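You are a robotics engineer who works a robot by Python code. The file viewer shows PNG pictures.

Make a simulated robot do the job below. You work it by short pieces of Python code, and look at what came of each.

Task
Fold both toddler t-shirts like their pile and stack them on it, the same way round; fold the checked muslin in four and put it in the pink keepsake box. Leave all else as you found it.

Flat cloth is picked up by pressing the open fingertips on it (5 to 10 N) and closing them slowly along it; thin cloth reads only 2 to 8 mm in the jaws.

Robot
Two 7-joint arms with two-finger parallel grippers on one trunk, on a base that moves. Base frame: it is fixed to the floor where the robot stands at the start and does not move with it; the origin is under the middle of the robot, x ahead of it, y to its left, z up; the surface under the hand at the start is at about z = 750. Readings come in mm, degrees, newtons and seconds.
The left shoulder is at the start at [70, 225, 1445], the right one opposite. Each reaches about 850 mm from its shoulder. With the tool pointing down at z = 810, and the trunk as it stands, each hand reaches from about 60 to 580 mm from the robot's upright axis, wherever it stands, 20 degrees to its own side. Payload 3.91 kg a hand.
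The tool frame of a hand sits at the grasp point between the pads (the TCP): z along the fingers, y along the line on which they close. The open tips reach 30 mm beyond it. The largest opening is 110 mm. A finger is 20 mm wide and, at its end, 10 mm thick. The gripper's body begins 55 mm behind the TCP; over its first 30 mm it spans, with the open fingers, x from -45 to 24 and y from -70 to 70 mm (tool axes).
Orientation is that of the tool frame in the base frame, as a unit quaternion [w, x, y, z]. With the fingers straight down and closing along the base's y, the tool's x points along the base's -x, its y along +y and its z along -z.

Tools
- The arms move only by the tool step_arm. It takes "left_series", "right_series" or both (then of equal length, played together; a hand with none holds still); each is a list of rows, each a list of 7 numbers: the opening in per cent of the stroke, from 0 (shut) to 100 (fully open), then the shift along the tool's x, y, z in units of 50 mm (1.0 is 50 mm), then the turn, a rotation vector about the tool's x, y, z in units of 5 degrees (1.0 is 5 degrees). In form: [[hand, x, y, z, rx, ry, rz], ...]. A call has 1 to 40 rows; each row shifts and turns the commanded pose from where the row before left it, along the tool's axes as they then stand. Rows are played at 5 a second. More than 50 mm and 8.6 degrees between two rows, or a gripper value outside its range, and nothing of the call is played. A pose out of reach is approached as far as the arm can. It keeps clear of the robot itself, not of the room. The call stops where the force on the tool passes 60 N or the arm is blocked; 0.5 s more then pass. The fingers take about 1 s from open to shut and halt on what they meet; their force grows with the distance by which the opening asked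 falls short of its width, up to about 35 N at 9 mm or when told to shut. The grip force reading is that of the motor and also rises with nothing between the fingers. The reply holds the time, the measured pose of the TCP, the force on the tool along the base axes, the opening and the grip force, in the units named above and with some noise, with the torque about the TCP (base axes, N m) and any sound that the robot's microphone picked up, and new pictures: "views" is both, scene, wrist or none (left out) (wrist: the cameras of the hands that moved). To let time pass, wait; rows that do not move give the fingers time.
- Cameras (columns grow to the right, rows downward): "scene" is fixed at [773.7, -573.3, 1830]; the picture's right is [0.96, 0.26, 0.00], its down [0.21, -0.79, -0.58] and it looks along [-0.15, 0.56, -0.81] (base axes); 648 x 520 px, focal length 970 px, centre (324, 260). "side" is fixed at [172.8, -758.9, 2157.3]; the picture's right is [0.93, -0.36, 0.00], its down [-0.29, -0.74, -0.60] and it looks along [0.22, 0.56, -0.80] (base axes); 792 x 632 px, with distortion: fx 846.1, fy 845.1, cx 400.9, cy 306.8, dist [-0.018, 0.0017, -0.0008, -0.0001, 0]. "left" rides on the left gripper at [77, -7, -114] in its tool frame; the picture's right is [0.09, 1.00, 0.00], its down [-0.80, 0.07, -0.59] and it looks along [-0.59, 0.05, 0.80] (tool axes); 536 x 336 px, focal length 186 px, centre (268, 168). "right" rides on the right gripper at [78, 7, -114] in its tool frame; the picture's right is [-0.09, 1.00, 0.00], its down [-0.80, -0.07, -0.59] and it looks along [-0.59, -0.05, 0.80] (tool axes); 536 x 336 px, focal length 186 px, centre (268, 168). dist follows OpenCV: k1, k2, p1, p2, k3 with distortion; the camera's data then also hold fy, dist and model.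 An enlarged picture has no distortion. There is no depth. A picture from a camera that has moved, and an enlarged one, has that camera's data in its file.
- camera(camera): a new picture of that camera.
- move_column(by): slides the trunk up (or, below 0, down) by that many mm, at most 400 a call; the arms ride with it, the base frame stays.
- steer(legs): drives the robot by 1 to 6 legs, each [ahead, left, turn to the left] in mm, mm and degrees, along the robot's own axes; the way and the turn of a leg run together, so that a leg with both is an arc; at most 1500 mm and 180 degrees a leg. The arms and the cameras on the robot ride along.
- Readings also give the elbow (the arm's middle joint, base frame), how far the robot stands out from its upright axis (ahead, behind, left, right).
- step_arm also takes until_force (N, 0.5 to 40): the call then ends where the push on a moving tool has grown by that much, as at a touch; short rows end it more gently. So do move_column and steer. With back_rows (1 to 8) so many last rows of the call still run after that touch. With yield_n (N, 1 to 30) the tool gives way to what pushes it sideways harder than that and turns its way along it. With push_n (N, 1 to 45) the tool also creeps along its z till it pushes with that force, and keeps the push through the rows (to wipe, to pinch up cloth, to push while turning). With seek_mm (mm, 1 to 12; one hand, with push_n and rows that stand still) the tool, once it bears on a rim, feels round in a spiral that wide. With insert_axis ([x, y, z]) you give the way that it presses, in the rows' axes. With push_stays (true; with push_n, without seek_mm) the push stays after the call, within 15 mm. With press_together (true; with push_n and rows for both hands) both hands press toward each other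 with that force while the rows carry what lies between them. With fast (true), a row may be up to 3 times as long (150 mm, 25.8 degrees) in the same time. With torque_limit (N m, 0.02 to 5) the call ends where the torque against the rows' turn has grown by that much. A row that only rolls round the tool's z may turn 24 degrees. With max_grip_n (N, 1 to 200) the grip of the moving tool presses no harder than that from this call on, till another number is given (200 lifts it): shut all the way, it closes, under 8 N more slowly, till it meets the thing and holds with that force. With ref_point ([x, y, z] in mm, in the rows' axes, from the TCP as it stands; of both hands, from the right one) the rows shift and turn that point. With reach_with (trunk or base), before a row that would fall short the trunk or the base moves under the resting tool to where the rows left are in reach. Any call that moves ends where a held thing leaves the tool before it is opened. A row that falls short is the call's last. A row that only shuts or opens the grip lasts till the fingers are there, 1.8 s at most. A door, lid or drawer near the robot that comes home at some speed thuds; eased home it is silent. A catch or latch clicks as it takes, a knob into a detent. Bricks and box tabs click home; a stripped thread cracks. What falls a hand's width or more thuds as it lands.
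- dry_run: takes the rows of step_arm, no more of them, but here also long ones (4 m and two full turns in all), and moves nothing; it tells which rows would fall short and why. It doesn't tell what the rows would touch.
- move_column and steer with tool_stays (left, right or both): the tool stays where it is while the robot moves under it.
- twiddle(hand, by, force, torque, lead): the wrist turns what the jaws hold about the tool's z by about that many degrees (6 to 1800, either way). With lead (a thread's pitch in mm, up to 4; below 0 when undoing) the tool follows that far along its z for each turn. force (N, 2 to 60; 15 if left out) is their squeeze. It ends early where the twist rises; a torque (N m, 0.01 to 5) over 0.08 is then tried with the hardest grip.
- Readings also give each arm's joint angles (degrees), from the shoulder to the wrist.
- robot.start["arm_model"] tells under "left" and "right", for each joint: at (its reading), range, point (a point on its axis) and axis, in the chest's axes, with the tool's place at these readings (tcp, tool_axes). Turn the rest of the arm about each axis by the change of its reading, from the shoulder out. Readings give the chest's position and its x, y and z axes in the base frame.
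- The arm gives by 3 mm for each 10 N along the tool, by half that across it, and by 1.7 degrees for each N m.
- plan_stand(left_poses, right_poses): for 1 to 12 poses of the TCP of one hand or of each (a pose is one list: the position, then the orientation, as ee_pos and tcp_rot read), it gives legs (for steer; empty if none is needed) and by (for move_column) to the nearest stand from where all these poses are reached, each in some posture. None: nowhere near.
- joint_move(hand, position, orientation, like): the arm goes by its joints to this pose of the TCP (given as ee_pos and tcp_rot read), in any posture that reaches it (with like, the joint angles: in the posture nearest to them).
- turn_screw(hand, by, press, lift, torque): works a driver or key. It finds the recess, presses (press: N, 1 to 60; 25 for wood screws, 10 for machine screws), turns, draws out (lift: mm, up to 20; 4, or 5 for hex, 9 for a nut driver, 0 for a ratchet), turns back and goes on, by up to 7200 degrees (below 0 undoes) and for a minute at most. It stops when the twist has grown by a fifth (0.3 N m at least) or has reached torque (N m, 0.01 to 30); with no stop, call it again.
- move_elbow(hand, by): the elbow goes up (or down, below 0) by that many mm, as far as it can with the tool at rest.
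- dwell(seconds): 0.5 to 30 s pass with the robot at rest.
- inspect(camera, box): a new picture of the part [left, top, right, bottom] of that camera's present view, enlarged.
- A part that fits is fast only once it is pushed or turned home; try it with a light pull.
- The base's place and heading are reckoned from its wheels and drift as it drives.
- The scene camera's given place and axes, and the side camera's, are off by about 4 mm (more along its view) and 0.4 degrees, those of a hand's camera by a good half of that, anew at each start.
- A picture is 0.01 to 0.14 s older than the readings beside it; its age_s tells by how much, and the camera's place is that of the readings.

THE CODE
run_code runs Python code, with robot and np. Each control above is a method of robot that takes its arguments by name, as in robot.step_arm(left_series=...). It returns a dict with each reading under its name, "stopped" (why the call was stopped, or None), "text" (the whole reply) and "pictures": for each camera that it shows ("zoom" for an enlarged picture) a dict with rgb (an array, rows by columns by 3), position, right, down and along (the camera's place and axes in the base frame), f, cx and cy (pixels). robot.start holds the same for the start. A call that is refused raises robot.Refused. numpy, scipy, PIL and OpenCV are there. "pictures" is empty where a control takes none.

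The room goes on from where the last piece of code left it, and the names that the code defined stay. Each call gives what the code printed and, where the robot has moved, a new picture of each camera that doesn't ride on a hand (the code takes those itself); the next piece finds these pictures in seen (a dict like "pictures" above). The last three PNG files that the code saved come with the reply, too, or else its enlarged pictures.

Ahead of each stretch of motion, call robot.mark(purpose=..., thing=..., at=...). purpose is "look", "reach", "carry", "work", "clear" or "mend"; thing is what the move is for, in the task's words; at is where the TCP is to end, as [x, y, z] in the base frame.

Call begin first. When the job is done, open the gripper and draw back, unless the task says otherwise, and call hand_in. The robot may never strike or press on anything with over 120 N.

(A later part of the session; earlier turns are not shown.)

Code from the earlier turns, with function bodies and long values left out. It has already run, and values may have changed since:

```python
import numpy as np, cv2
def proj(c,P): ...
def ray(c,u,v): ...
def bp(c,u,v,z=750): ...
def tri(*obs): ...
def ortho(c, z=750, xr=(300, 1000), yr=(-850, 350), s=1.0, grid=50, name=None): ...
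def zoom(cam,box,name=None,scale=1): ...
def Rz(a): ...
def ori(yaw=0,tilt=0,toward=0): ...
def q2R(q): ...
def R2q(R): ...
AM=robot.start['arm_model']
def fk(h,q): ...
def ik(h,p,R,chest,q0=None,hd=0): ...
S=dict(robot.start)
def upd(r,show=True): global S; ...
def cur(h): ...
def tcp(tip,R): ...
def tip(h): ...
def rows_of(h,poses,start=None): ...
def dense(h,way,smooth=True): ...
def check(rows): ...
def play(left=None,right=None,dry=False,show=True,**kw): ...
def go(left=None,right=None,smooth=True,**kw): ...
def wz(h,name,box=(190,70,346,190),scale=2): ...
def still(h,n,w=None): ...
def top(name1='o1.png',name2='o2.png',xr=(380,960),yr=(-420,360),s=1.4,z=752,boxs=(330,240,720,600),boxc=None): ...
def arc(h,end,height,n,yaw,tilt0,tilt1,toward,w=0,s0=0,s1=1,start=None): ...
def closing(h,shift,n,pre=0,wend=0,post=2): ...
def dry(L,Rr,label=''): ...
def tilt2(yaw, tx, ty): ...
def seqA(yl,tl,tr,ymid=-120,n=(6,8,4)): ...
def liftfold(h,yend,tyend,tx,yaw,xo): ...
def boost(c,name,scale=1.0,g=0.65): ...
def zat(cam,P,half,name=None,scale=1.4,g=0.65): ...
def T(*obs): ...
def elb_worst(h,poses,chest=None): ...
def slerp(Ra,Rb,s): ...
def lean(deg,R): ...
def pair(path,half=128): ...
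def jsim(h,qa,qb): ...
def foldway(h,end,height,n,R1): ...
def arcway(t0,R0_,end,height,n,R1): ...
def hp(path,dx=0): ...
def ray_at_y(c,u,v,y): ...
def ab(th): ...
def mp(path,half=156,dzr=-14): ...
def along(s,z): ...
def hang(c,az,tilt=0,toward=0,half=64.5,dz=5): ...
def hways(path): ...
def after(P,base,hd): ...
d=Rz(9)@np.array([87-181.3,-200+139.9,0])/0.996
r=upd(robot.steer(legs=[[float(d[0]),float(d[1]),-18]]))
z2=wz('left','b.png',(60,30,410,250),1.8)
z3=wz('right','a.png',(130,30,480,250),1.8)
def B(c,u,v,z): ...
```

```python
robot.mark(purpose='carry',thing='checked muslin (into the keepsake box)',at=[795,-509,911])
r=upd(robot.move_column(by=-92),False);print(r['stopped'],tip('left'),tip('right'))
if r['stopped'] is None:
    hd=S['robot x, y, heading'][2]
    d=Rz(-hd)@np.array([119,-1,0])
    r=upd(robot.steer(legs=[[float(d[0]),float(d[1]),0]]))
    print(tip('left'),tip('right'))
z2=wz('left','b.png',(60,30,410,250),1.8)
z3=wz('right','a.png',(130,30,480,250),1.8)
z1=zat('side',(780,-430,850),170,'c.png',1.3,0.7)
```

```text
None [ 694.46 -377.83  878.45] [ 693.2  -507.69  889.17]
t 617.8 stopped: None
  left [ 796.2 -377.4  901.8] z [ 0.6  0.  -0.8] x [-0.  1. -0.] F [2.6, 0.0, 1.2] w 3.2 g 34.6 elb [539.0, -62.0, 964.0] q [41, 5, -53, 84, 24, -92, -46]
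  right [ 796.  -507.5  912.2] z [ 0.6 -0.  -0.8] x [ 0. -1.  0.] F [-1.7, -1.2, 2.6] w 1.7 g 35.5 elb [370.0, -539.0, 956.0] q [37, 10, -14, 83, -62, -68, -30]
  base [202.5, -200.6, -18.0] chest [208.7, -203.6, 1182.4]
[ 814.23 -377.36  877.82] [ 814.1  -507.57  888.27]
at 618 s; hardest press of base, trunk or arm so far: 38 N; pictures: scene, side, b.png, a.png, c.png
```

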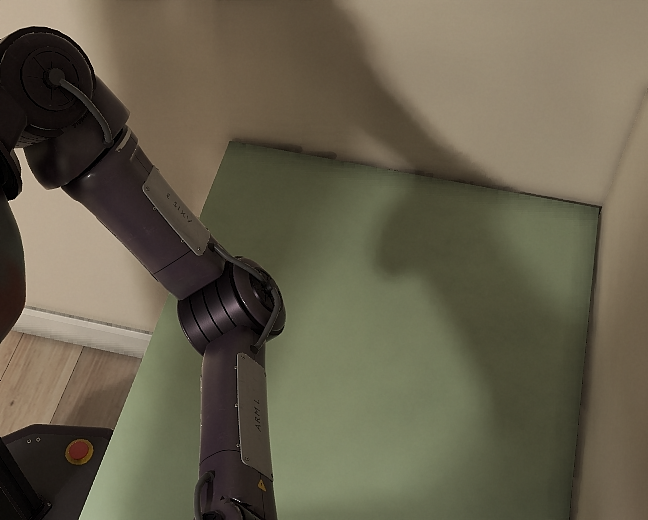

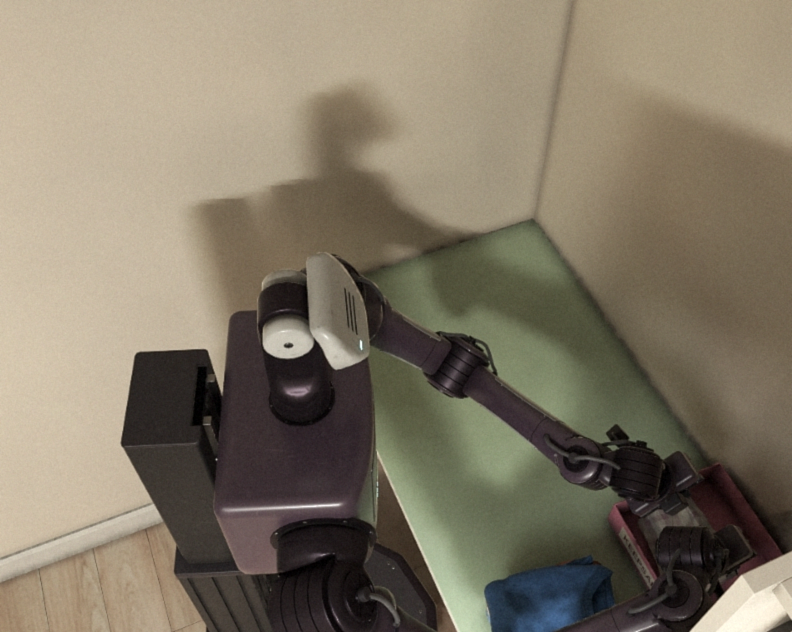

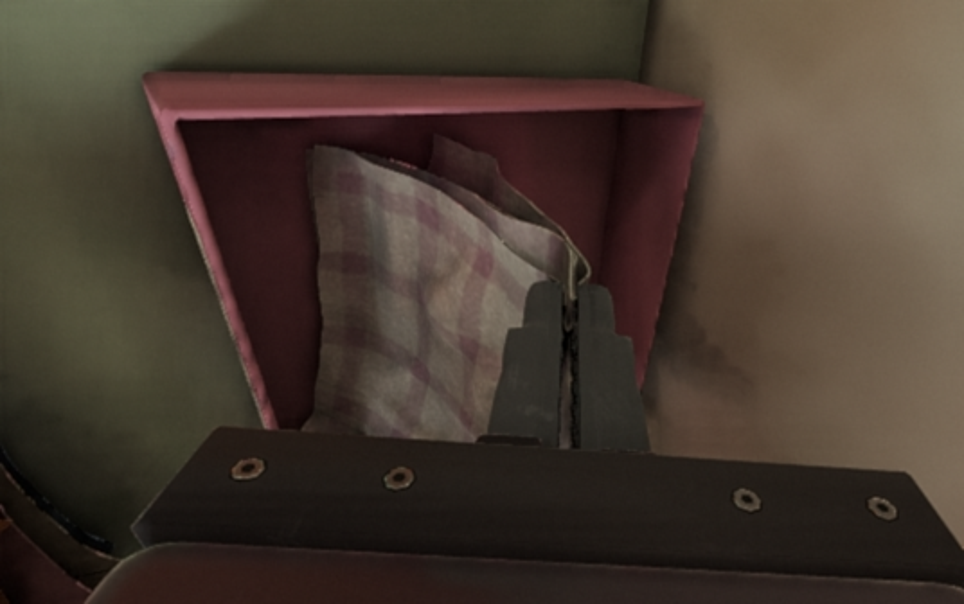

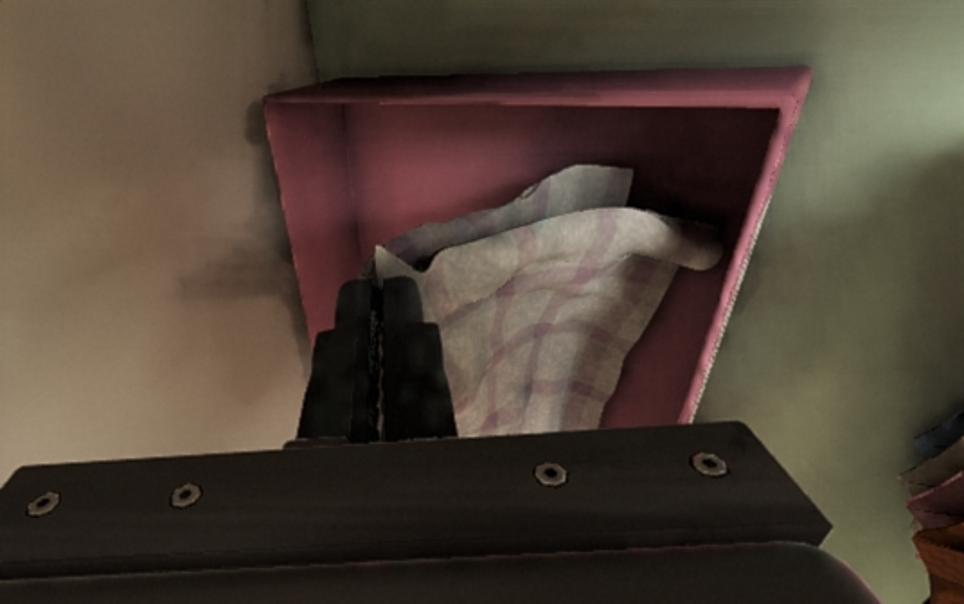

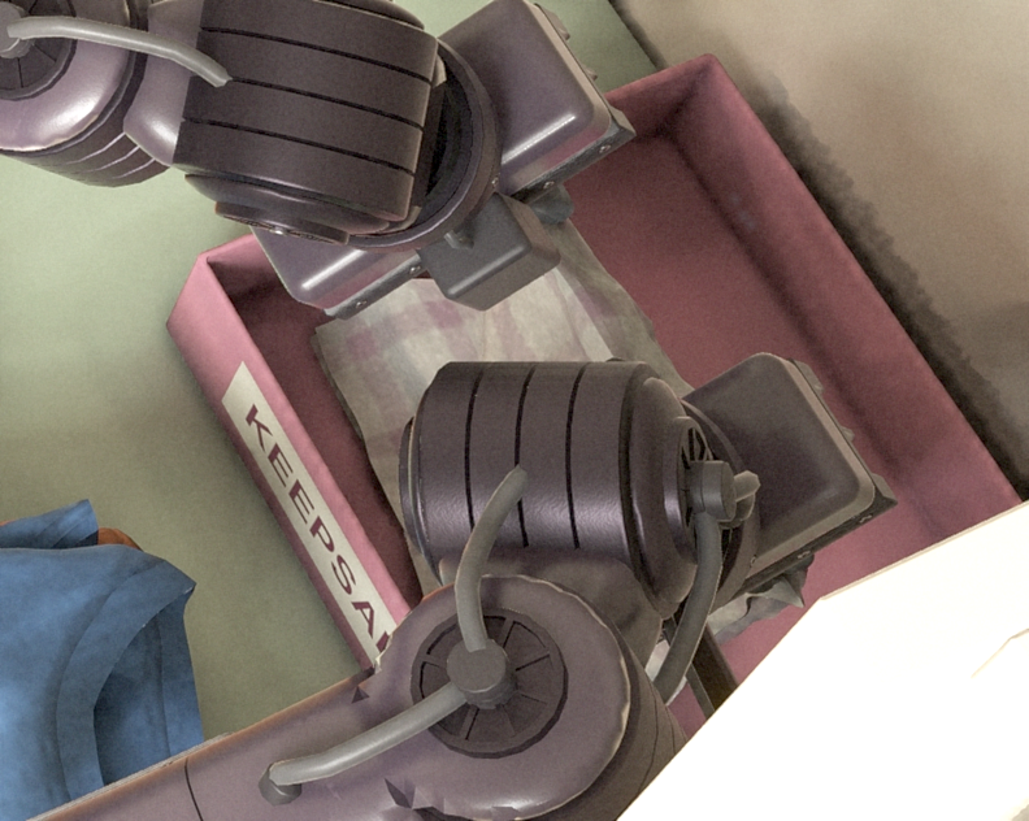

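```python
z2['sc']=1.8;z3['sc']=1.8
for z in (755,765): print(z,'left front corner',B(z2,437,135,z),'left rear corner',B(z2,315,147,z),'| right lower',B(z3,633,168,z),'right upper',B(z3,720,245,z))
print('rim',B(z2,177,121,808),B(z2,702,105,808),B(z3,779,108,808),B(z3,264,100,808))
q=wz('left','b.png',(150,65,290,150),1.8);boost(q,'b.png',1.8,0.5)
q=wz('right','a.png',(290,70,410,150),1.8);boost(q,'a.png',1.8,0.5)
```

```text
755 left front corner [ 826. -353.  755.] left rear corner [ 774. -355.  755.] | right lower [ 777. -519.  755.] right upper [ 737. -492.  755.]
765 left front corner [ 822. -350.  765.] left rear corner [ 772. -353.  765.] | right lower [ 775. -522.  765.] right upper [ 737. -496.  765.]
rim [ 729. -334.  808.] [ 938. -333.  808.] [ 730. -552.  808.] [ 941. -552.  808.]
at 618 s; hardest press of base, trunk or arm so far: 38 N; pictures: b.png, a.png
```

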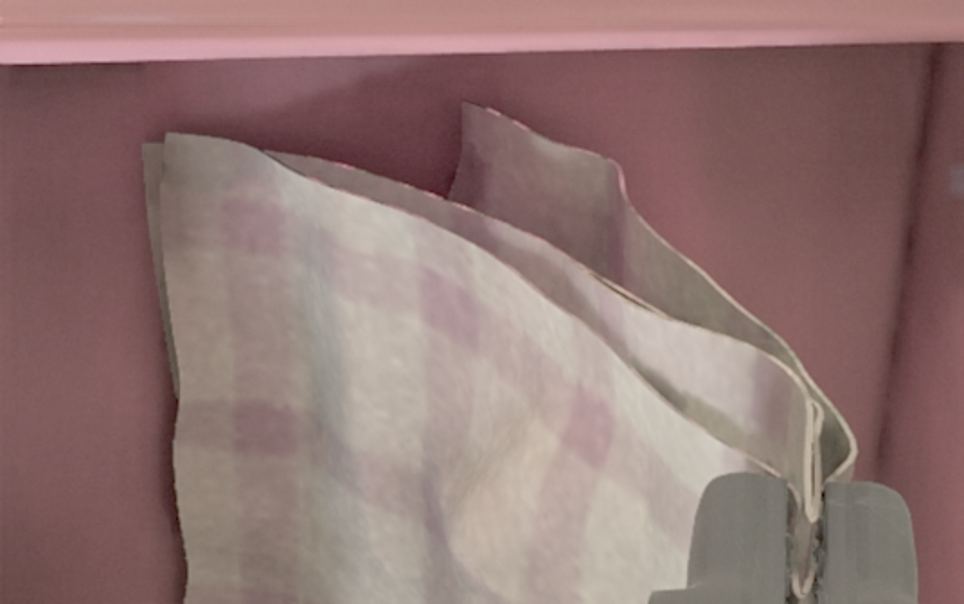

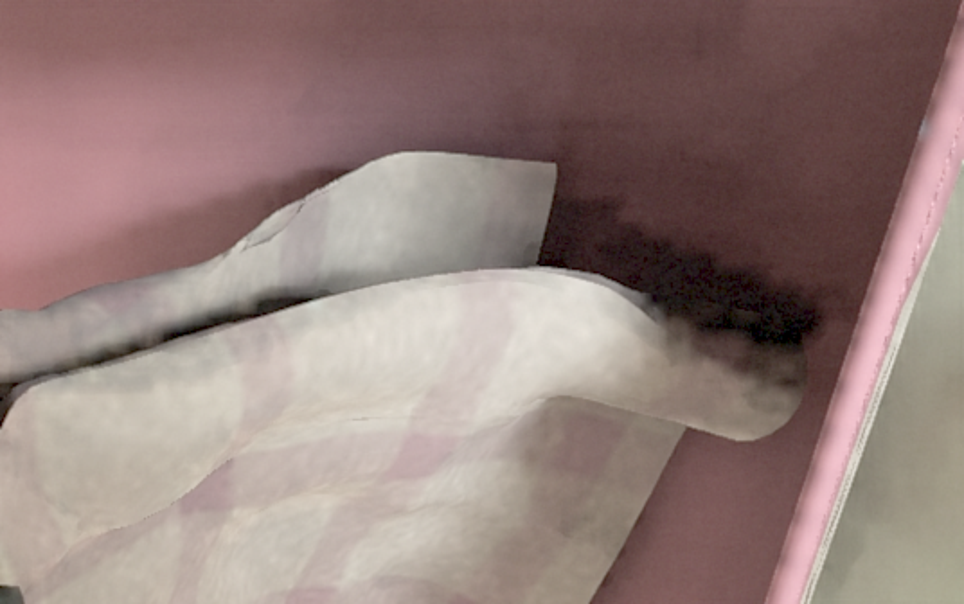

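```python
ch=S['chest position']
def oR(h,tl): return ori(-90 if h=='left' else 90,tl,0)
Lw=[((800,-377.5,897),oR('left',33),0,2),((751,-377.5,897),oR('left',21),0,5)]
Rw=[((800,-507,915),oR('right',33),0,2),((751,-506,918),oR('right',21),0,5)]
r=dry(Lw,Rw)
if 'every row' in r['text']:
    robot.mark(purpose='carry',thing='checked muslin (free edges to the box\'s near wall)',at=[740,-506,946])
    r=go(Lw,Rw,until_force=12)
    print(tip('left'),tip('right'))
    z2=wz('left','b.png',(100,30,410,225),1.8);z3=wz('right','a.png',(130,30,440,225),1.8)
    boost(z2,'b.png',1.8,0.55);boost(z3,'a.png',1.8,0.55)
```

```text
-> every row is in reach
t 619.9 stopped: stopped in row 1 (right hand): the arm was blocked; the commanded pose is now the measured one
  left [ 796.4 -377.8  901.4] z [ 0.6  0.  -0.8] x [-0.  1. -0.] F [2.8, -0.4, 0.9] w 3.2 g 34.6 elb [539.0, -62.0, 964.0] q [41, 5, -53, 84, 24, -92, -46]
  right [ 795.4 -505.8  910.1] z [ 0.6 -0.  -0.8] x [ 0. -1.  0.] F [-2.0, -1.5, 3.0] w 1.7 g 35.3 elb [379.0, -640.0, 1051.0] q [58, 30, -52, 83, -62, -41, 4]
  base [202.5, -200.6, -18.0] chest [208.8, -203.9, 1183.1]
   ["left joints allow a turn about the tool's z of: [220.0, -280.0]", "right joints allow a turn about the tool's z of: [150.0, -170.0]", 'the right forearm leant on something, up to 27 N', 'hardest press of base, trunk or arm so far: 38 N', 'stops so far: 3', 'stopped in row 1 (right hand): the arm was blocked; the commanded pose is now the measured one']
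[ 814.43 -377.76  877.42] [ 813.46 -505.83  886.15]
at 620 s; hardest press of base, trunk or arm so far: 38 N; pictures: scene, side, b.png, a.png
```

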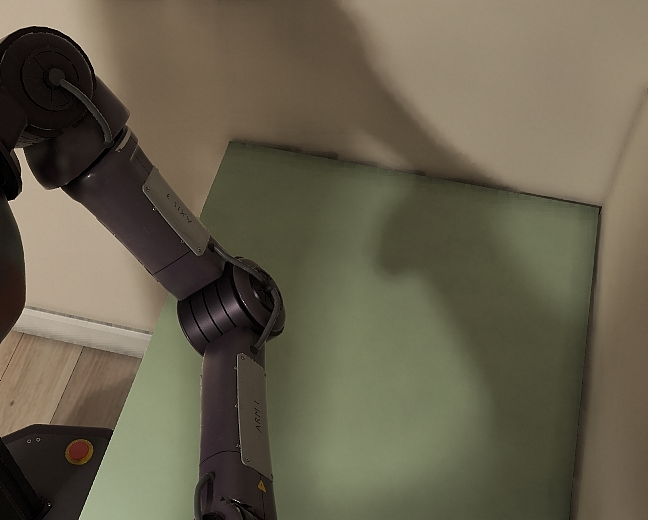

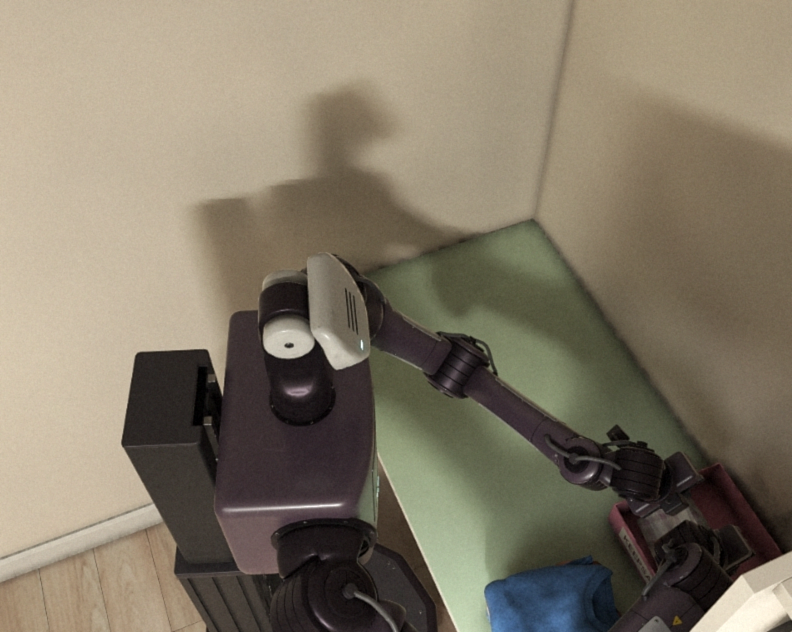

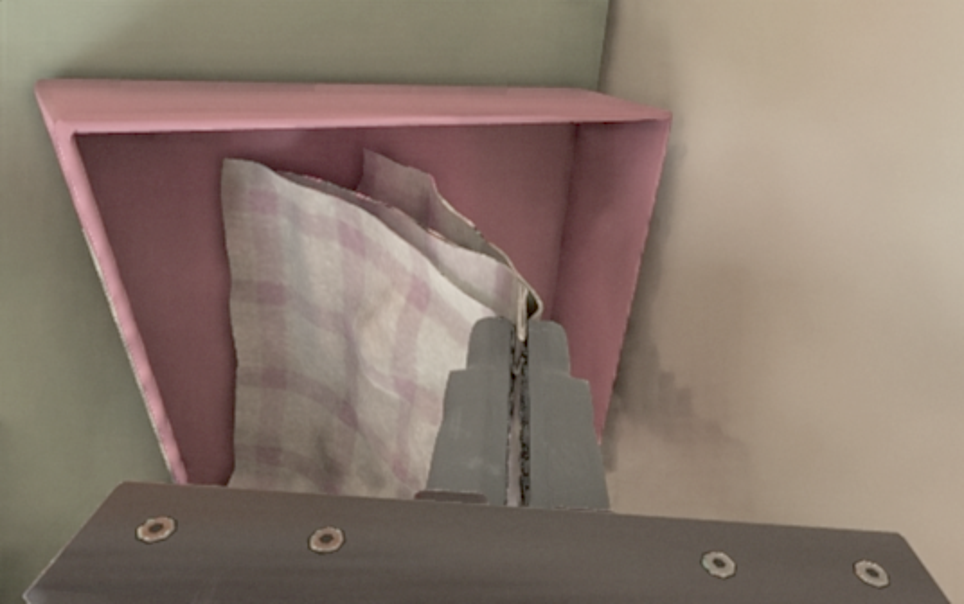

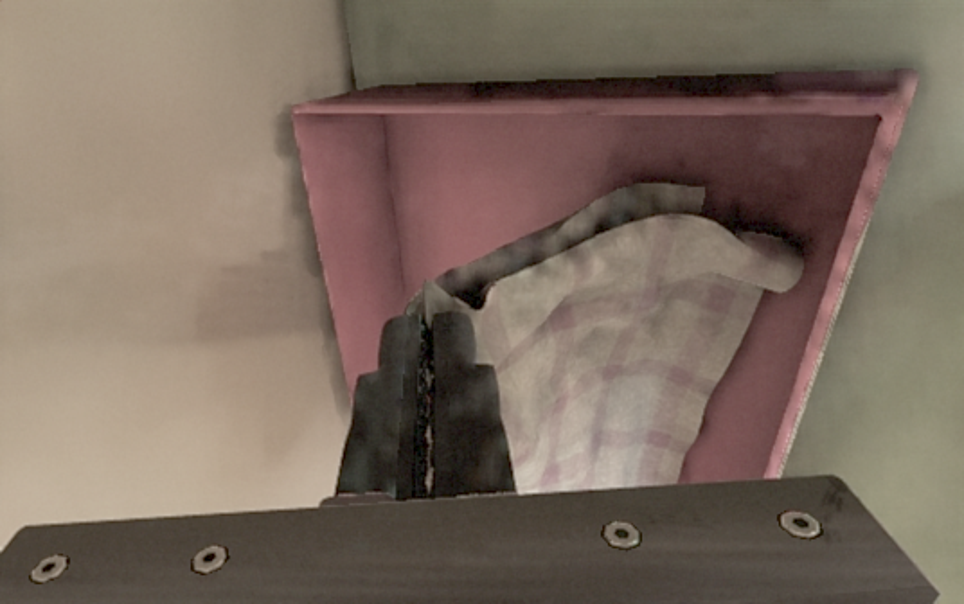

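```python
robot.mark(purpose='mend',thing='right forearm touched the wardrobe: elbow back in',at=[795,-506,910])
r=upd(robot.move_elbow(hand='right',by=-100))
ch=np.array(S['chest position'],float)
def follow(h,path,ch,hd=-18):
    q=S[h+'_joint angles']
    for x,z,tl in path:
        R=oR(h,tl);y=-377.5 if h=='left' else -507
        q,e,el=ik(h,tcp(np.array([x,y,z],float),R),R,ch,q,hd);print('  ',h,x,z,tl,q.astype(int).tolist(),e,el.astype(int).tolist())
print('refused path');follow('right',[(800,915,33),(775,916,27),(751,918,21)],ch)
print('lay from here');follow('right',[(830,870,37),(860,830,37),(897,768,37),(915,770,37)],ch)
print(AM['right']['range'])
```

```text
t 621.5 stopped: None
  left [ 796.4 -377.5  901.4] z [ 0.6  0.  -0.8] x [-0.  1. -0.] F [1.9, -0.1, 0.6] w 3.2 g 35.0 elb [539.0, -62.0, 964.0] q [41, 5, -53, 84, 24, -92, -46]
  right [ 795.6 -505.9  909.8] z [ 0.6 -0.  -0.8] x [-0. -1.  0.] F [-2.3, -1.9, 2.0] w 1.7 g 34.9 elb [369.0, -541.0, 957.0] q [37, 10, -14, 83, -62, -67, -30]
  base [202.5, -200.5, -18.0] chest [208.7, -203.7, 1183.3]
refused path
   right 800 915 33 [41, 1, -3, 79, -81, -79, -21] 0.0 [403, -509, 970]
   right 775 916 27 [39, -17, 18, 82, -80, -102, -41] 0.0 [415, -422, 971]
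   right 751 918 21 [36, -21, 18, 88, -64, -110, -57] 0.0 [408, -398, 968]
lay from here
   right 830 870 37 [38, 11, -19, 78, -54, -63, -34] 0.0 [375, -550, 964]
   right 860 830 37 [42, 11, -27, 67, -42, -55, -41] 0.0 [387, -552, 975]
   right 897 768 37 [48, 7, -34, 46, -30, -43, -49] 0.0 [417, -534, 995]
   right 915 770 37 [52, 4, -34, 38, -28, -40, -51] 0.0 [436, -523, 1014]
[[-66.0, 170.0], [-23.0, 147.0], [-147.0, 147.0], [2.0, 144.0], [-84.0, 84.0], [-115.0, 115.0], [-172.0, 172.0]]
at 622 s; hardest press of base, trunk or arm so far: 38 N; pictures: scene, side
```

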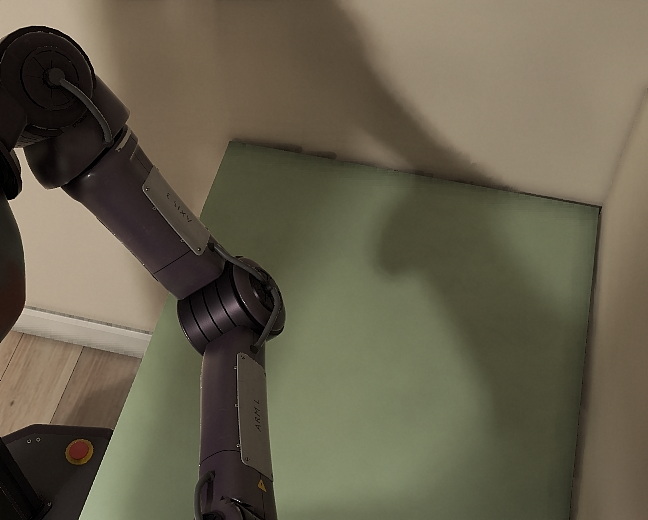

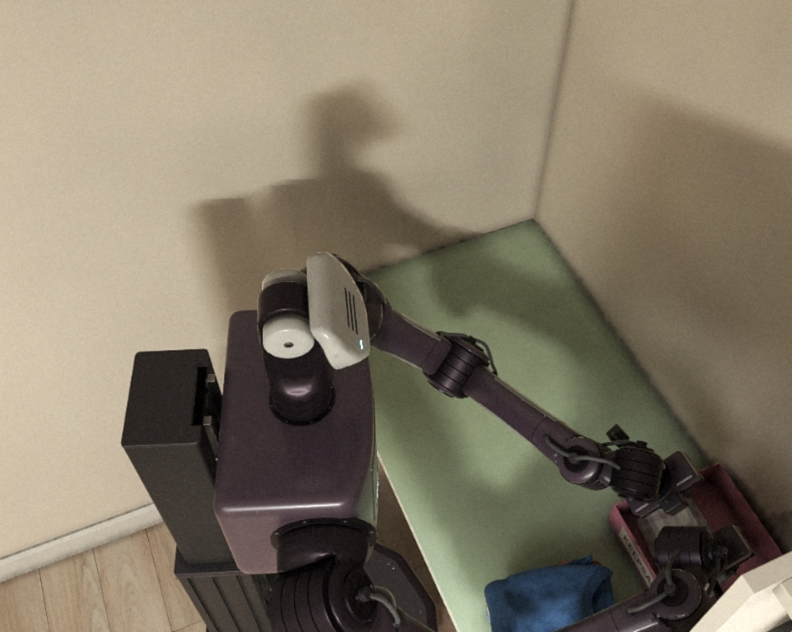

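```python
robot.mark(purpose='carry',thing='checked muslin (free edges to the box\'s near wall)',at=[728,-506,942])
r=upd(robot.move_column(by=32),False);print(r['stopped'],tip('left'),tip('right'))
hd=S['robot x, y, heading'][2]
d=Rz(-hd)@np.array([-67,0,0])
r=upd(robot.steer(legs=[[float(d[0]),float(d[1]),0]]))
print(tip('left'),tip('right'))
z2=wz('left','b.png',(100,30,410,225),1.8);z3=wz('right','a.png',(130,30,440,225),1.8)
boost(z2,'b.png',1.8,0.55);boost(z3,'a.png',1.8,0.55)
```

```text
None [ 814.72 -378.15  908.72] [ 813.69 -505.81  917.49]
t 624.5 stopped: None
  left [ 729.7 -378.6  933.2] z [ 0.6  0.  -0.8] x [-0.01  1.   -0.  ] F [2.5, 0.6, 0.3] w 3.2 g 35.1 elb [472.0, -63.0, 996.0] q [41, 5, -53, 84, 24, -92, -46]
  right [ 728.6 -506.1  942.1] z [ 0.6 -0.  -0.8] x [ 0. -1.  0.] F [-3.6, -1.6, 3.1] w 1.7 g 35.5 elb [303.0, -538.0, 988.0] q [36, 9, -14, 83, -62, -68, -30]
  base [139.4, -200.5, -18.2] chest [141.6, -204.1, 1215.0]
[ 747.72 -378.55  909.22] [ 746.59 -506.11  918.09]
at 626 s; hardest press of base, trunk or arm so far: 38 N; pictures: scene, side, b.png, a.png
```

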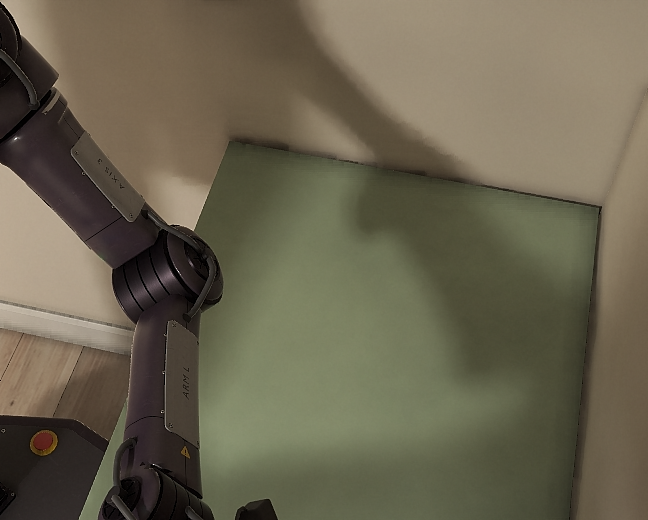

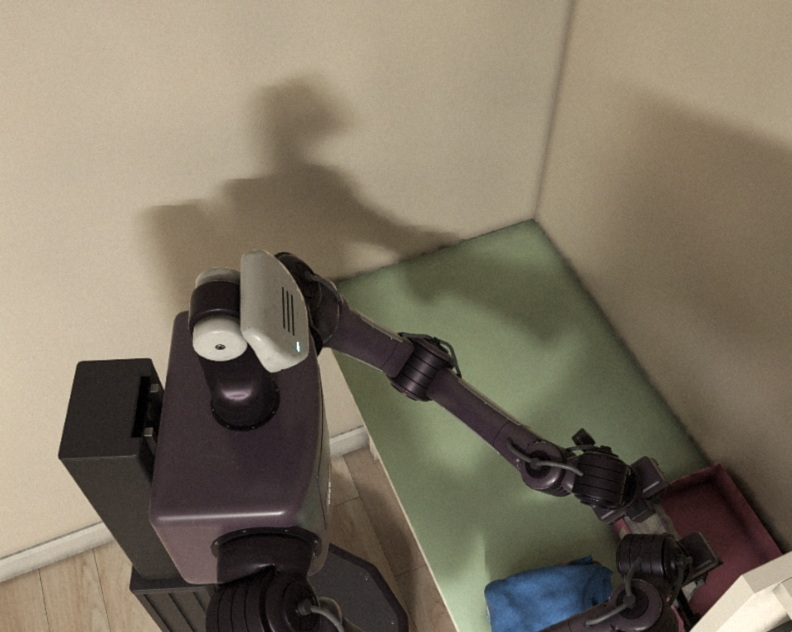

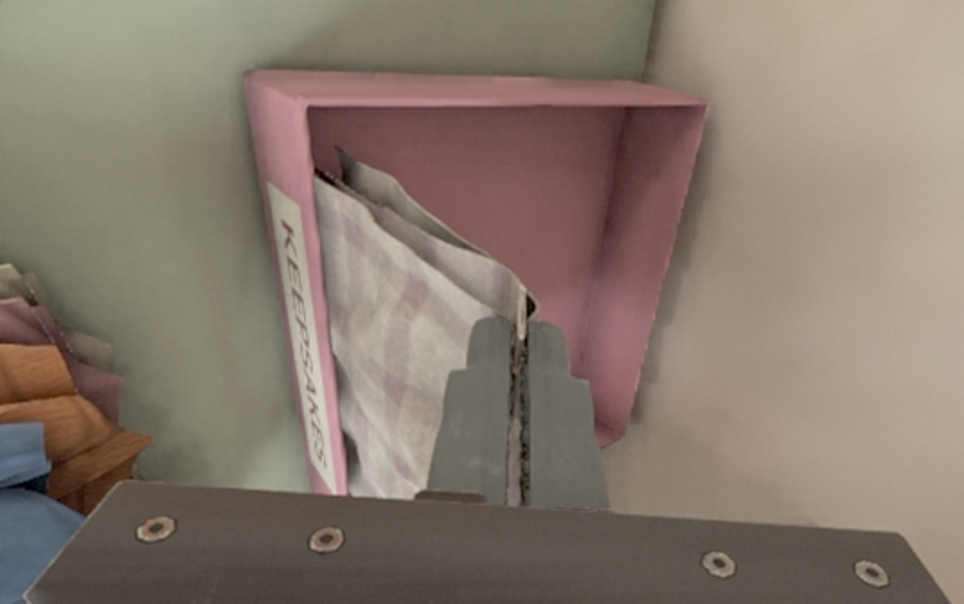

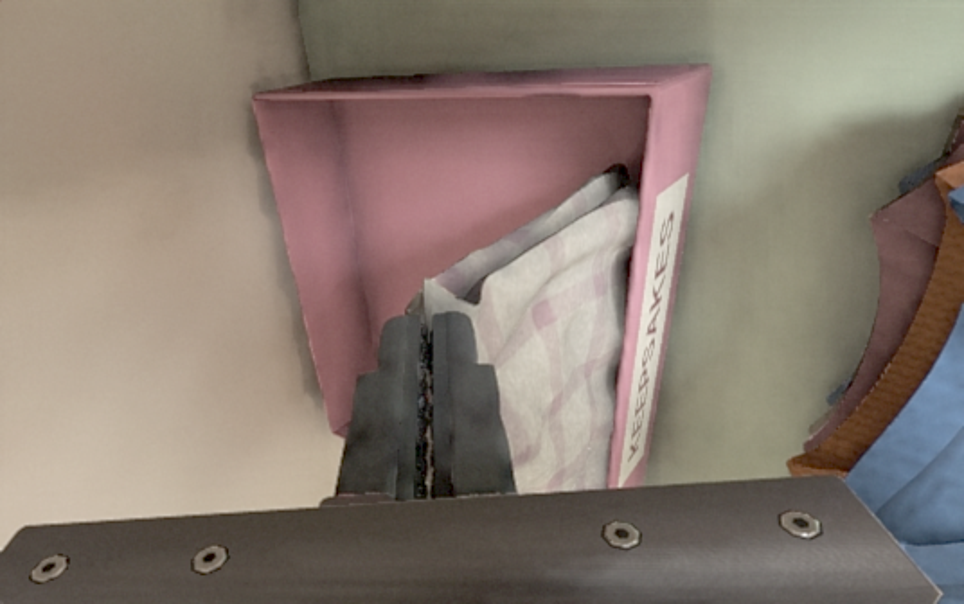

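```python
z2['sc']=1.8;z3['sc']=1.8
print(B(z2,337,147,782),B(z3,622,165,765),B(z2,307,107,808),B(z2,708,103,808))
ch=np.array(S['chest position'],float)
follow('right',[(752,902,37),(768,886,37),(786,862,37)],ch)
Lw=[((752,-378.5,880),oR('left',37),0,2),((764,-378.5,865),oR('left',37),0,2),((777,-378.5,845),oR('left',37),0,2)]
Rw=[((751,-506,901),oR('right',37),0,2),((766,-506,885),oR('right',37),0,2),((783,-506.5,862),oR('right',37),0,2)]
r=dry(Lw,Rw)
if 'every row' in r['text']:
    robot.mark(purpose='carry',thing='checked muslin (lay it in the keepsake box)',at=[765,-506,886])
    r=go(Lw,Rw,until_force=12)
    print(tip('left'),tip('right'))
    z2=wz('left','b.png',(100,30,410,225),1.8);z3=wz('right','a.png',(130,30,440,225),1.8)
    boost(z2,'b.png',1.8,0.55);boost(z3,'a.png',1.8,0.55)
```

```text
[ 748. -353.  782.] [ 754. -520.  765.] [ 729. -335.  808.] [ 938. -333.  808.]
   right 752 902 37 [36, 11, -17, 81, -56, -64, -33] 0.0 [301, -548, 989]
   right 768 886 37 [38, 12, -21, 76, -50, -61, -36] 0.0 [306, -552, 995]
   right 786 862 37 [40, 12, -26, 69, -43, -56, -40] 0.0 [314, -553, 1002]
 -> every row is in reach
t 629.8 stopped: None
  left [ 758.8 -378.1  868.7] z [ 0.6  0.  -0.8] x [-0.01  1.   -0.  ] F [1.7, -0.5, 1.3] w 3.2 g 35.0 elb [458.0, -72.0, 986.0] q [38, 2, -50, 73, 21, -80, -46]
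  right [ 765.1 -506.8  886.7] z [ 0.6 -0.  -0.8] x [ 0. -1.  0.] F [-3.1, -1.2, 3.4] w 1.7 g 35.2 elb [309.0, -554.0, 1000.0] q [40, 12, -26, 72, -44, -57, -39]
  base [139.5, -200.6, -18.2] chest [142.5, -204.3, 1215.0]
   ["left joints allow a turn about the tool's z of: [270.0, -80.0]", "right joints allow a turn about the tool's z of: [120.0, -170.0]", 'hardest press of base, trunk or arm so far: 38 N', 'stops so far: 3']
[ 776.82 -378.05  844.72] [ 783.16 -506.83  862.75]
at 630 s; hardest press of base, trunk or arm so far: 38 N; pictures: scene, side, b.png, a.png
```

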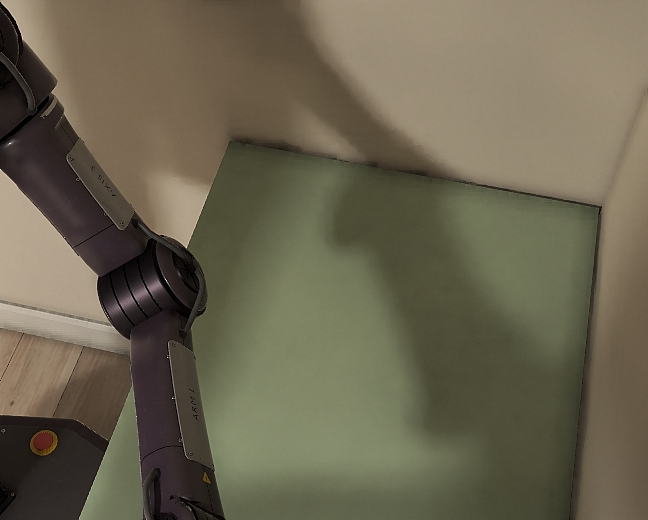

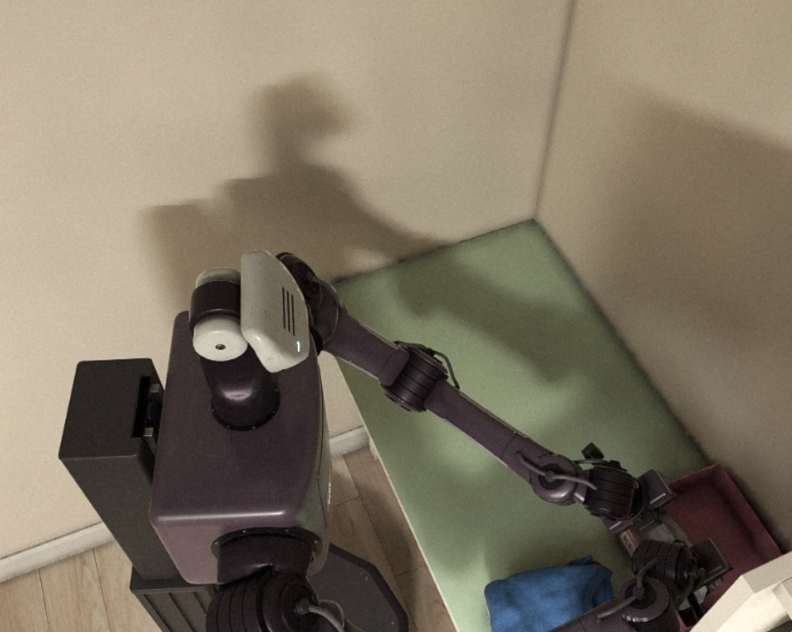

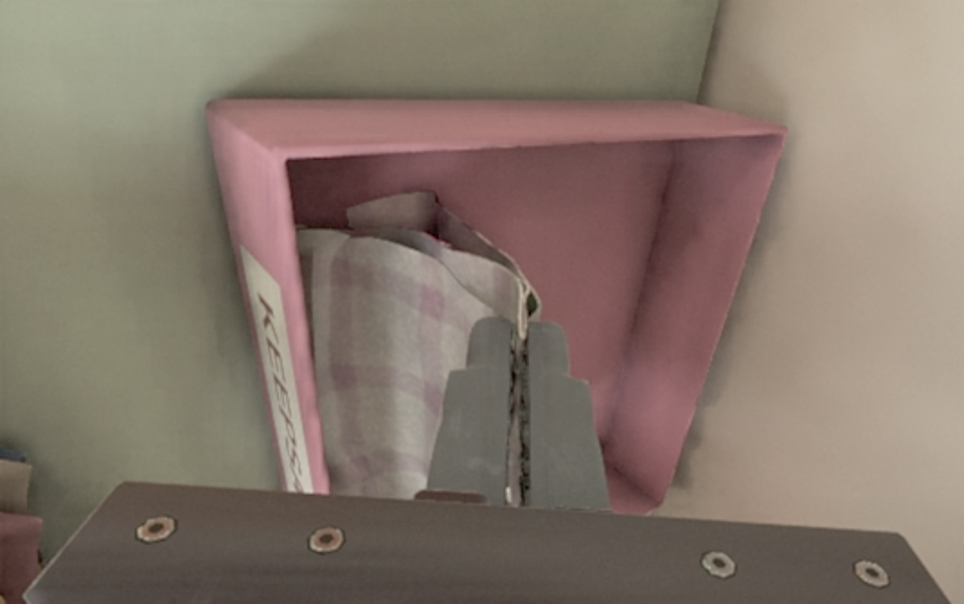

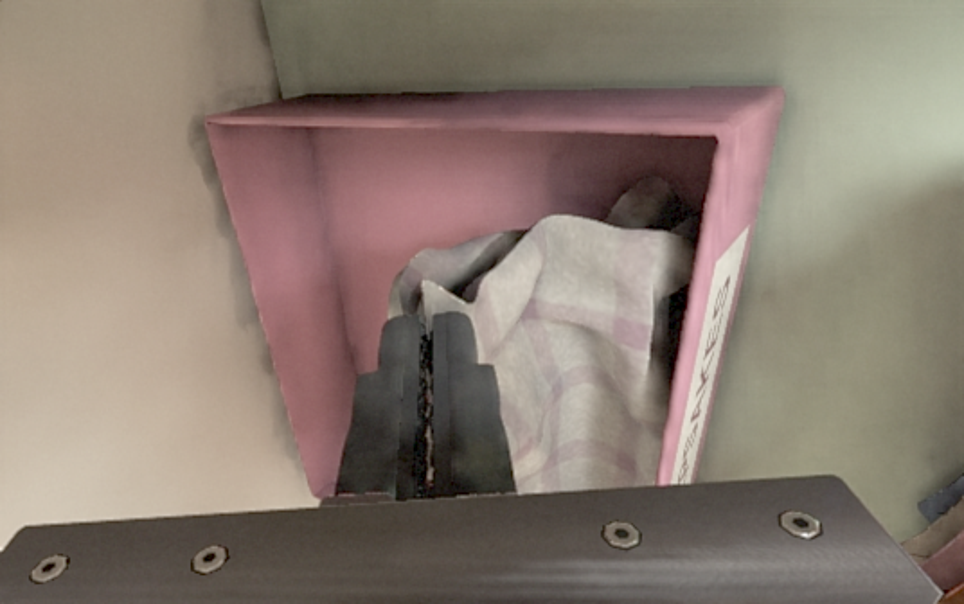

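```python
robot.mark(purpose='carry',thing='checked muslin (lay it in the keepsake box)',at=[878,-507,793])
hd=S['robot x, y, heading'][2]
d=Rz(-hd)@np.array([66,0,0])
r=upd(robot.steer(legs=[[float(d[0]),float(d[1]),0]]),False);print(r['stopped'],S['robot x, y, heading'],tip('left'),tip('right'))
ch=np.array(S['chest position'],float)
follow('right',[(875,832,37),(893,795,37),(897,769,37),(915,772,37)],ch)
Lw=[((869,-378,816),oR('left',37),0,2),((884,-378,788),oR('left',37),0,2),((888,-378,771),oR('left',37),0,2)]
Rw=[((875,-507,830),oR('right',37),0,2),((892,-507,795),oR('right',37),0,2),((896,-507,771),oR('right',37),0,2)]
r=dry(Lw,Rw)
if 'every row' in r['text']:
    r=go(Lw,Rw,until_force=10)
    print(tip('left'),tip('right'))
z2=wz('left','b.png',(40,30,420,268),1.8);z3=wz('right','a.png',(120,30,500,268),1.8)
boost(z2,'b.png',1.8,0.55);boost(z3,'a.png',1.8,0.55)
z1=zat('side',(830,-430,790),150,'c.png',1.3,0.6)
```

```text
None [198.7, -203.2, -18.0] [ 842.56 -377.6   844.65] [ 848.93 -505.87  862.42]
   right 875 832 37 [44, 10, -31, 59, -36, -50, -44] 0.0 [396, -548, 1013]
   right 893 795 37 [47, 7, -34, 47, -30, -43, -49] 0.0 [413, -535, 1024]
   right 897 769 37 [48, 5, -36, 40, -26, -38, -52] 0.0 [420, -526, 1027]
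   right 915 772 37 [53, 1, -35, 30, -25, -35, -55] 0.0 [442, -511, 1049]
 -> every row is in reach
t 636.8 stopped: None
  left [ 870.  -378.4  794.7] z [ 0.6 -0.  -0.8] x [0. 1. 0.] F [2.0, -0.3, 0.7] w 3.2 g 35.1 elb [523.0, -104.0, 997.0] q [40, -4, -45, 50, 16, -63, -44]
  right [ 877.9 -507.7  795.3] z [ 0.6 -0.  -0.8] x [ 0. -1.  0.] F [-2.4, -0.9, 4.0] w 1.7 g 34.9 elb [414.0, -529.0, 1025.0] q [48, 6, -36, 43, -27, -39, -50]
  base [198.7, -203.1, -18.0] chest [208.7, -203.5, 1214.9]
   ["left joints allow a turn about the tool's z of: [170.0, -50.0]", "right joints allow a turn about the tool's z of: [120.0, -220.0]", 'hardest press of base, trunk or arm so far: 38 N', 'stops so far: 3']
[ 888.06 -378.48  770.75] [ 895.89 -507.71  771.29]
at 637 s; hardest press of base, trunk or arm so far: 38 N; pictures: scene, side, b.png, a.png, c.png
```

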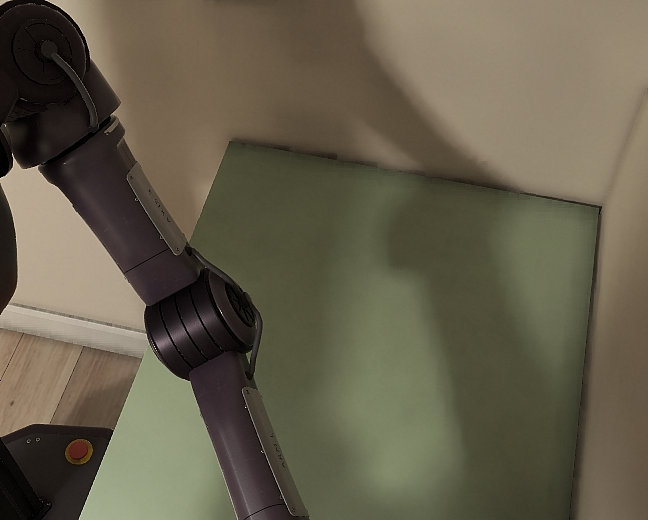

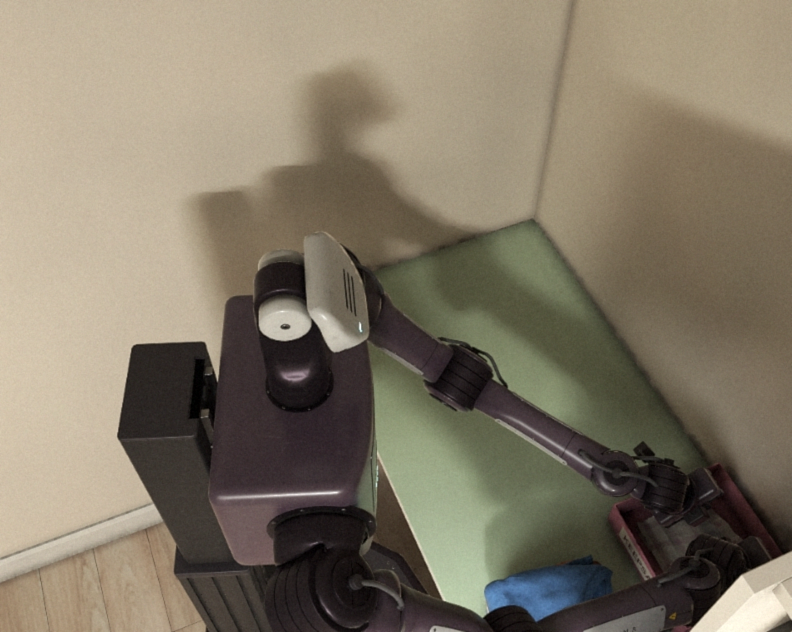

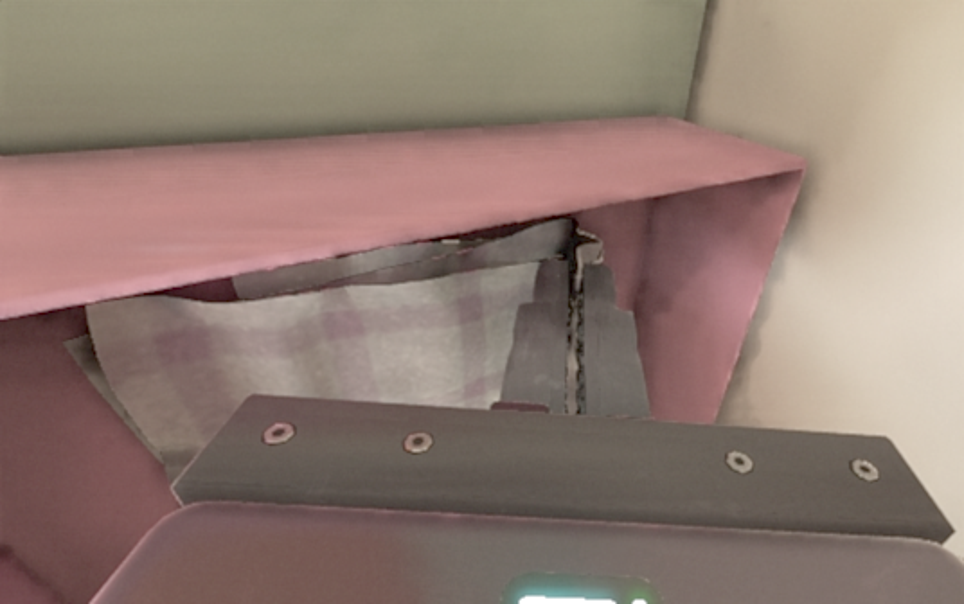

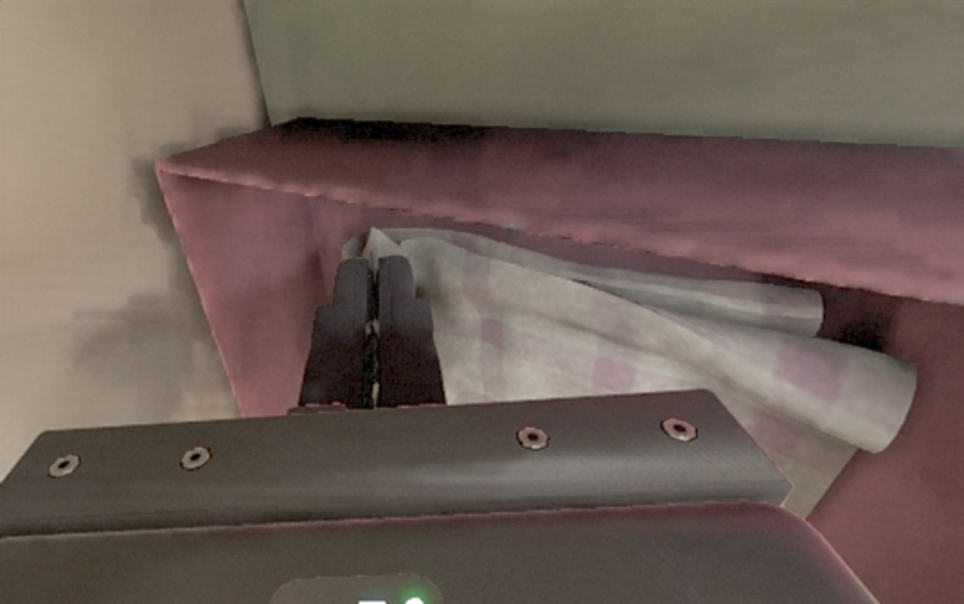

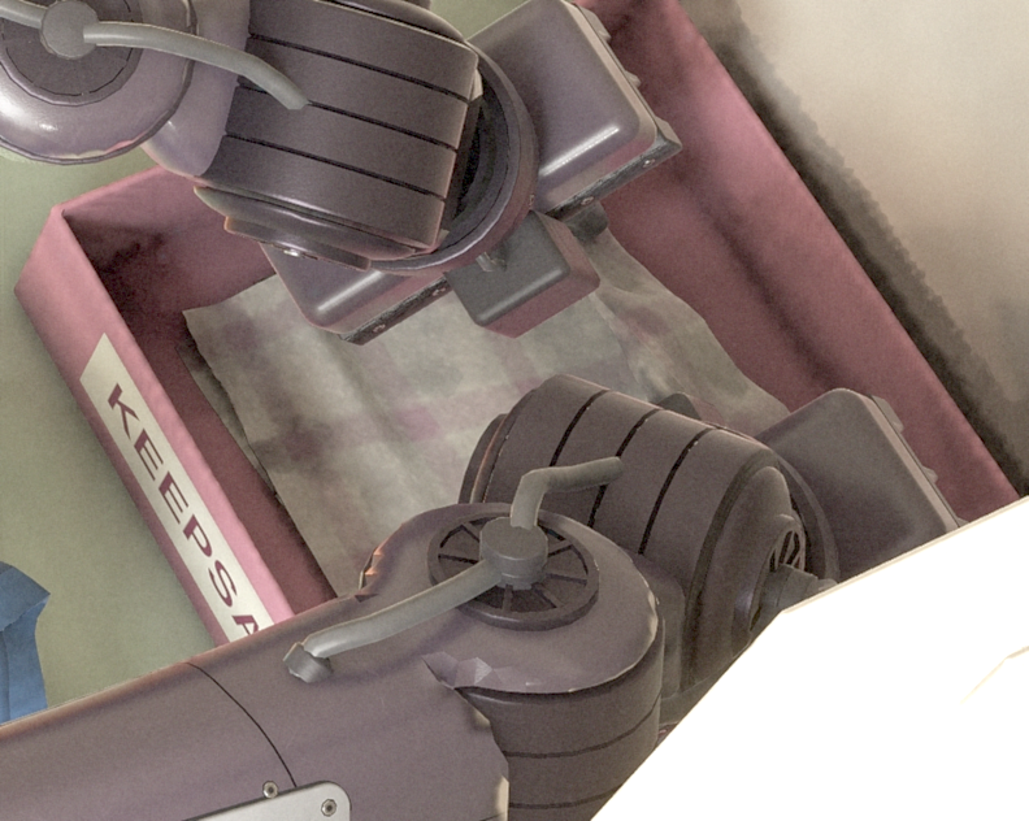

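```python
z2['sc']=1.8;z3['sc']=1.8
print('left: top',B(z2,88,305,760),'second',B(z2,65,342,757),'lower',B(z2,235,297,756))
print('right: top',B(z3,912,395,765),'lower',B(z3,822,310,757))
print('far rim',B(z2,805,168,808),B(z3,157,165,808),'far floor corner',B(z2,652,199,754))
q=wz('left','b.png',(120,100,300,213),1.8);boost(q,'b.png',1.8,0.45)
```

```text
left: top [ 769. -358.  760.] second [ 762. -366.  757.] lower [ 793. -364.  756.]
right: top [ 764. -513.  765.] lower [ 782. -523.  757.]
far rim [ 938. -335.  808.] [ 944. -553.  808.] far floor corner [ 934. -361.  754.]
at 637 s; hardest press of base, trunk or arm so far: 38 N; pictures: b.png
```

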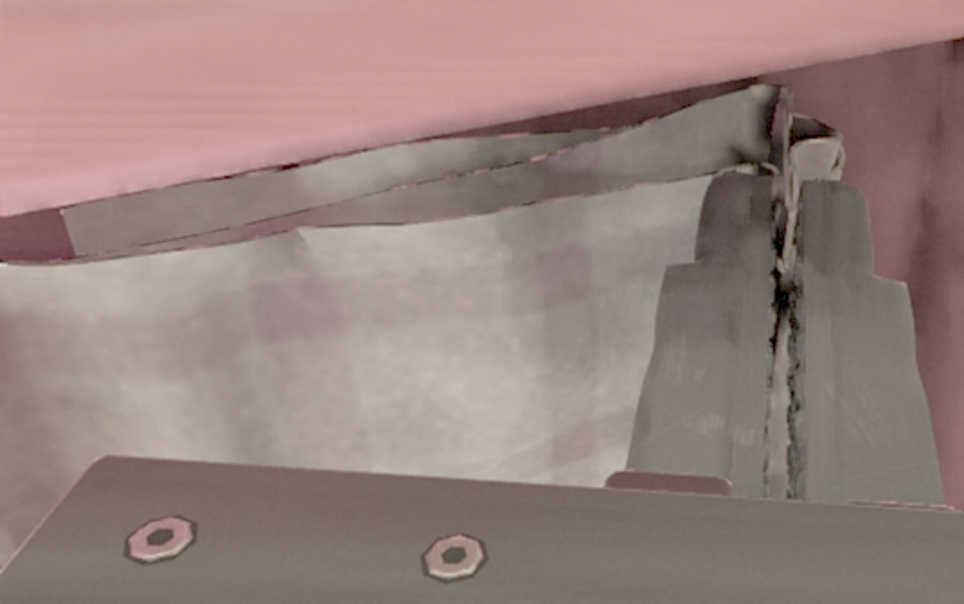

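```python
Lw=[((894.5,-378.5,773),None,17,4),((908,-378.5,776),None,17,3),((910,-378.5,800),None,17,2),((905,-378.5,835),None,17,2)]
Rw=[((902,-507.7,773.5),None,16,4),((911,-507.7,776),None,16,3),((912,-507.7,800),None,16,2),((905,-507.7,835),None,16,2)]
r=dry(Lw,Rw)
follow('right',[(911,776,37),(905,835,37)],np.array(S['chest position'],float))
if 'every row' in r['text']:
    robot.mark(purpose='clear',thing='checked muslin (let go in the box)',at=[887,-508,859])
    r=go(Lw,Rw,smooth=False)
    print(tip('left'),tip('right'))
z2=wz('left','b.png',(40,30,420,268),1.8);z3=wz('right','a.png',(120,30,500,268),1.8)
boost(z2,'b.png',1.8,0.5);boost(z3,'a.png',1.8,0.5)
z1=zat('side',(830,-430,790),150,'c.png',1.3,0.6)
```

```text
-> every row is in reach
   right 911 776 37 [52, 3, -36, 34, -26, -36, -53] 0.0 [436, -518, 1043]
   right 905 835 37 [50, 7, -32, 48, -34, -46, -47] 0.0 [424, -536, 1037]
t 639.5 stopped: None
  left [ 886.8 -377.3  858.9] z [ 0.6  -0.01 -0.8 ] x [ 0.    1.   -0.01] F [1.8, 0.5, 0.9] w 17.1 g 0.1 elb [537.0, -99.0, 1007.0] q [43, -2, -42, 57, 13, -70, -46]
  right [ 887.  -508.3  858.6] z [ 0.6  0.  -0.8] x [ 0. -1. -0.] F [-1.7, -0.9, 2.7] w 16.5 g 0.0 elb [419.0, -538.0, 1036.0] q [50, 7, -32, 49, -34, -46, -46]
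  base [198.7, -203.1, -18.0] chest [208.8, -203.5, 1214.9]
   ["left joints allow a turn about the tool's z of: [260.0, -60.0]", "right joints allow a turn about the tool's z of: [120.0, -220.0]", 'hardest press of base, trunk or arm so far: 38 N', 'stops so far: 3']
[ 904.79 -377.53  834.89] [ 905.13 -508.25  834.7 ]
at 639 s; hardest press of base, trunk or arm so far: 38 N; pictures: scene, side, b.png, a.png, c.png
```

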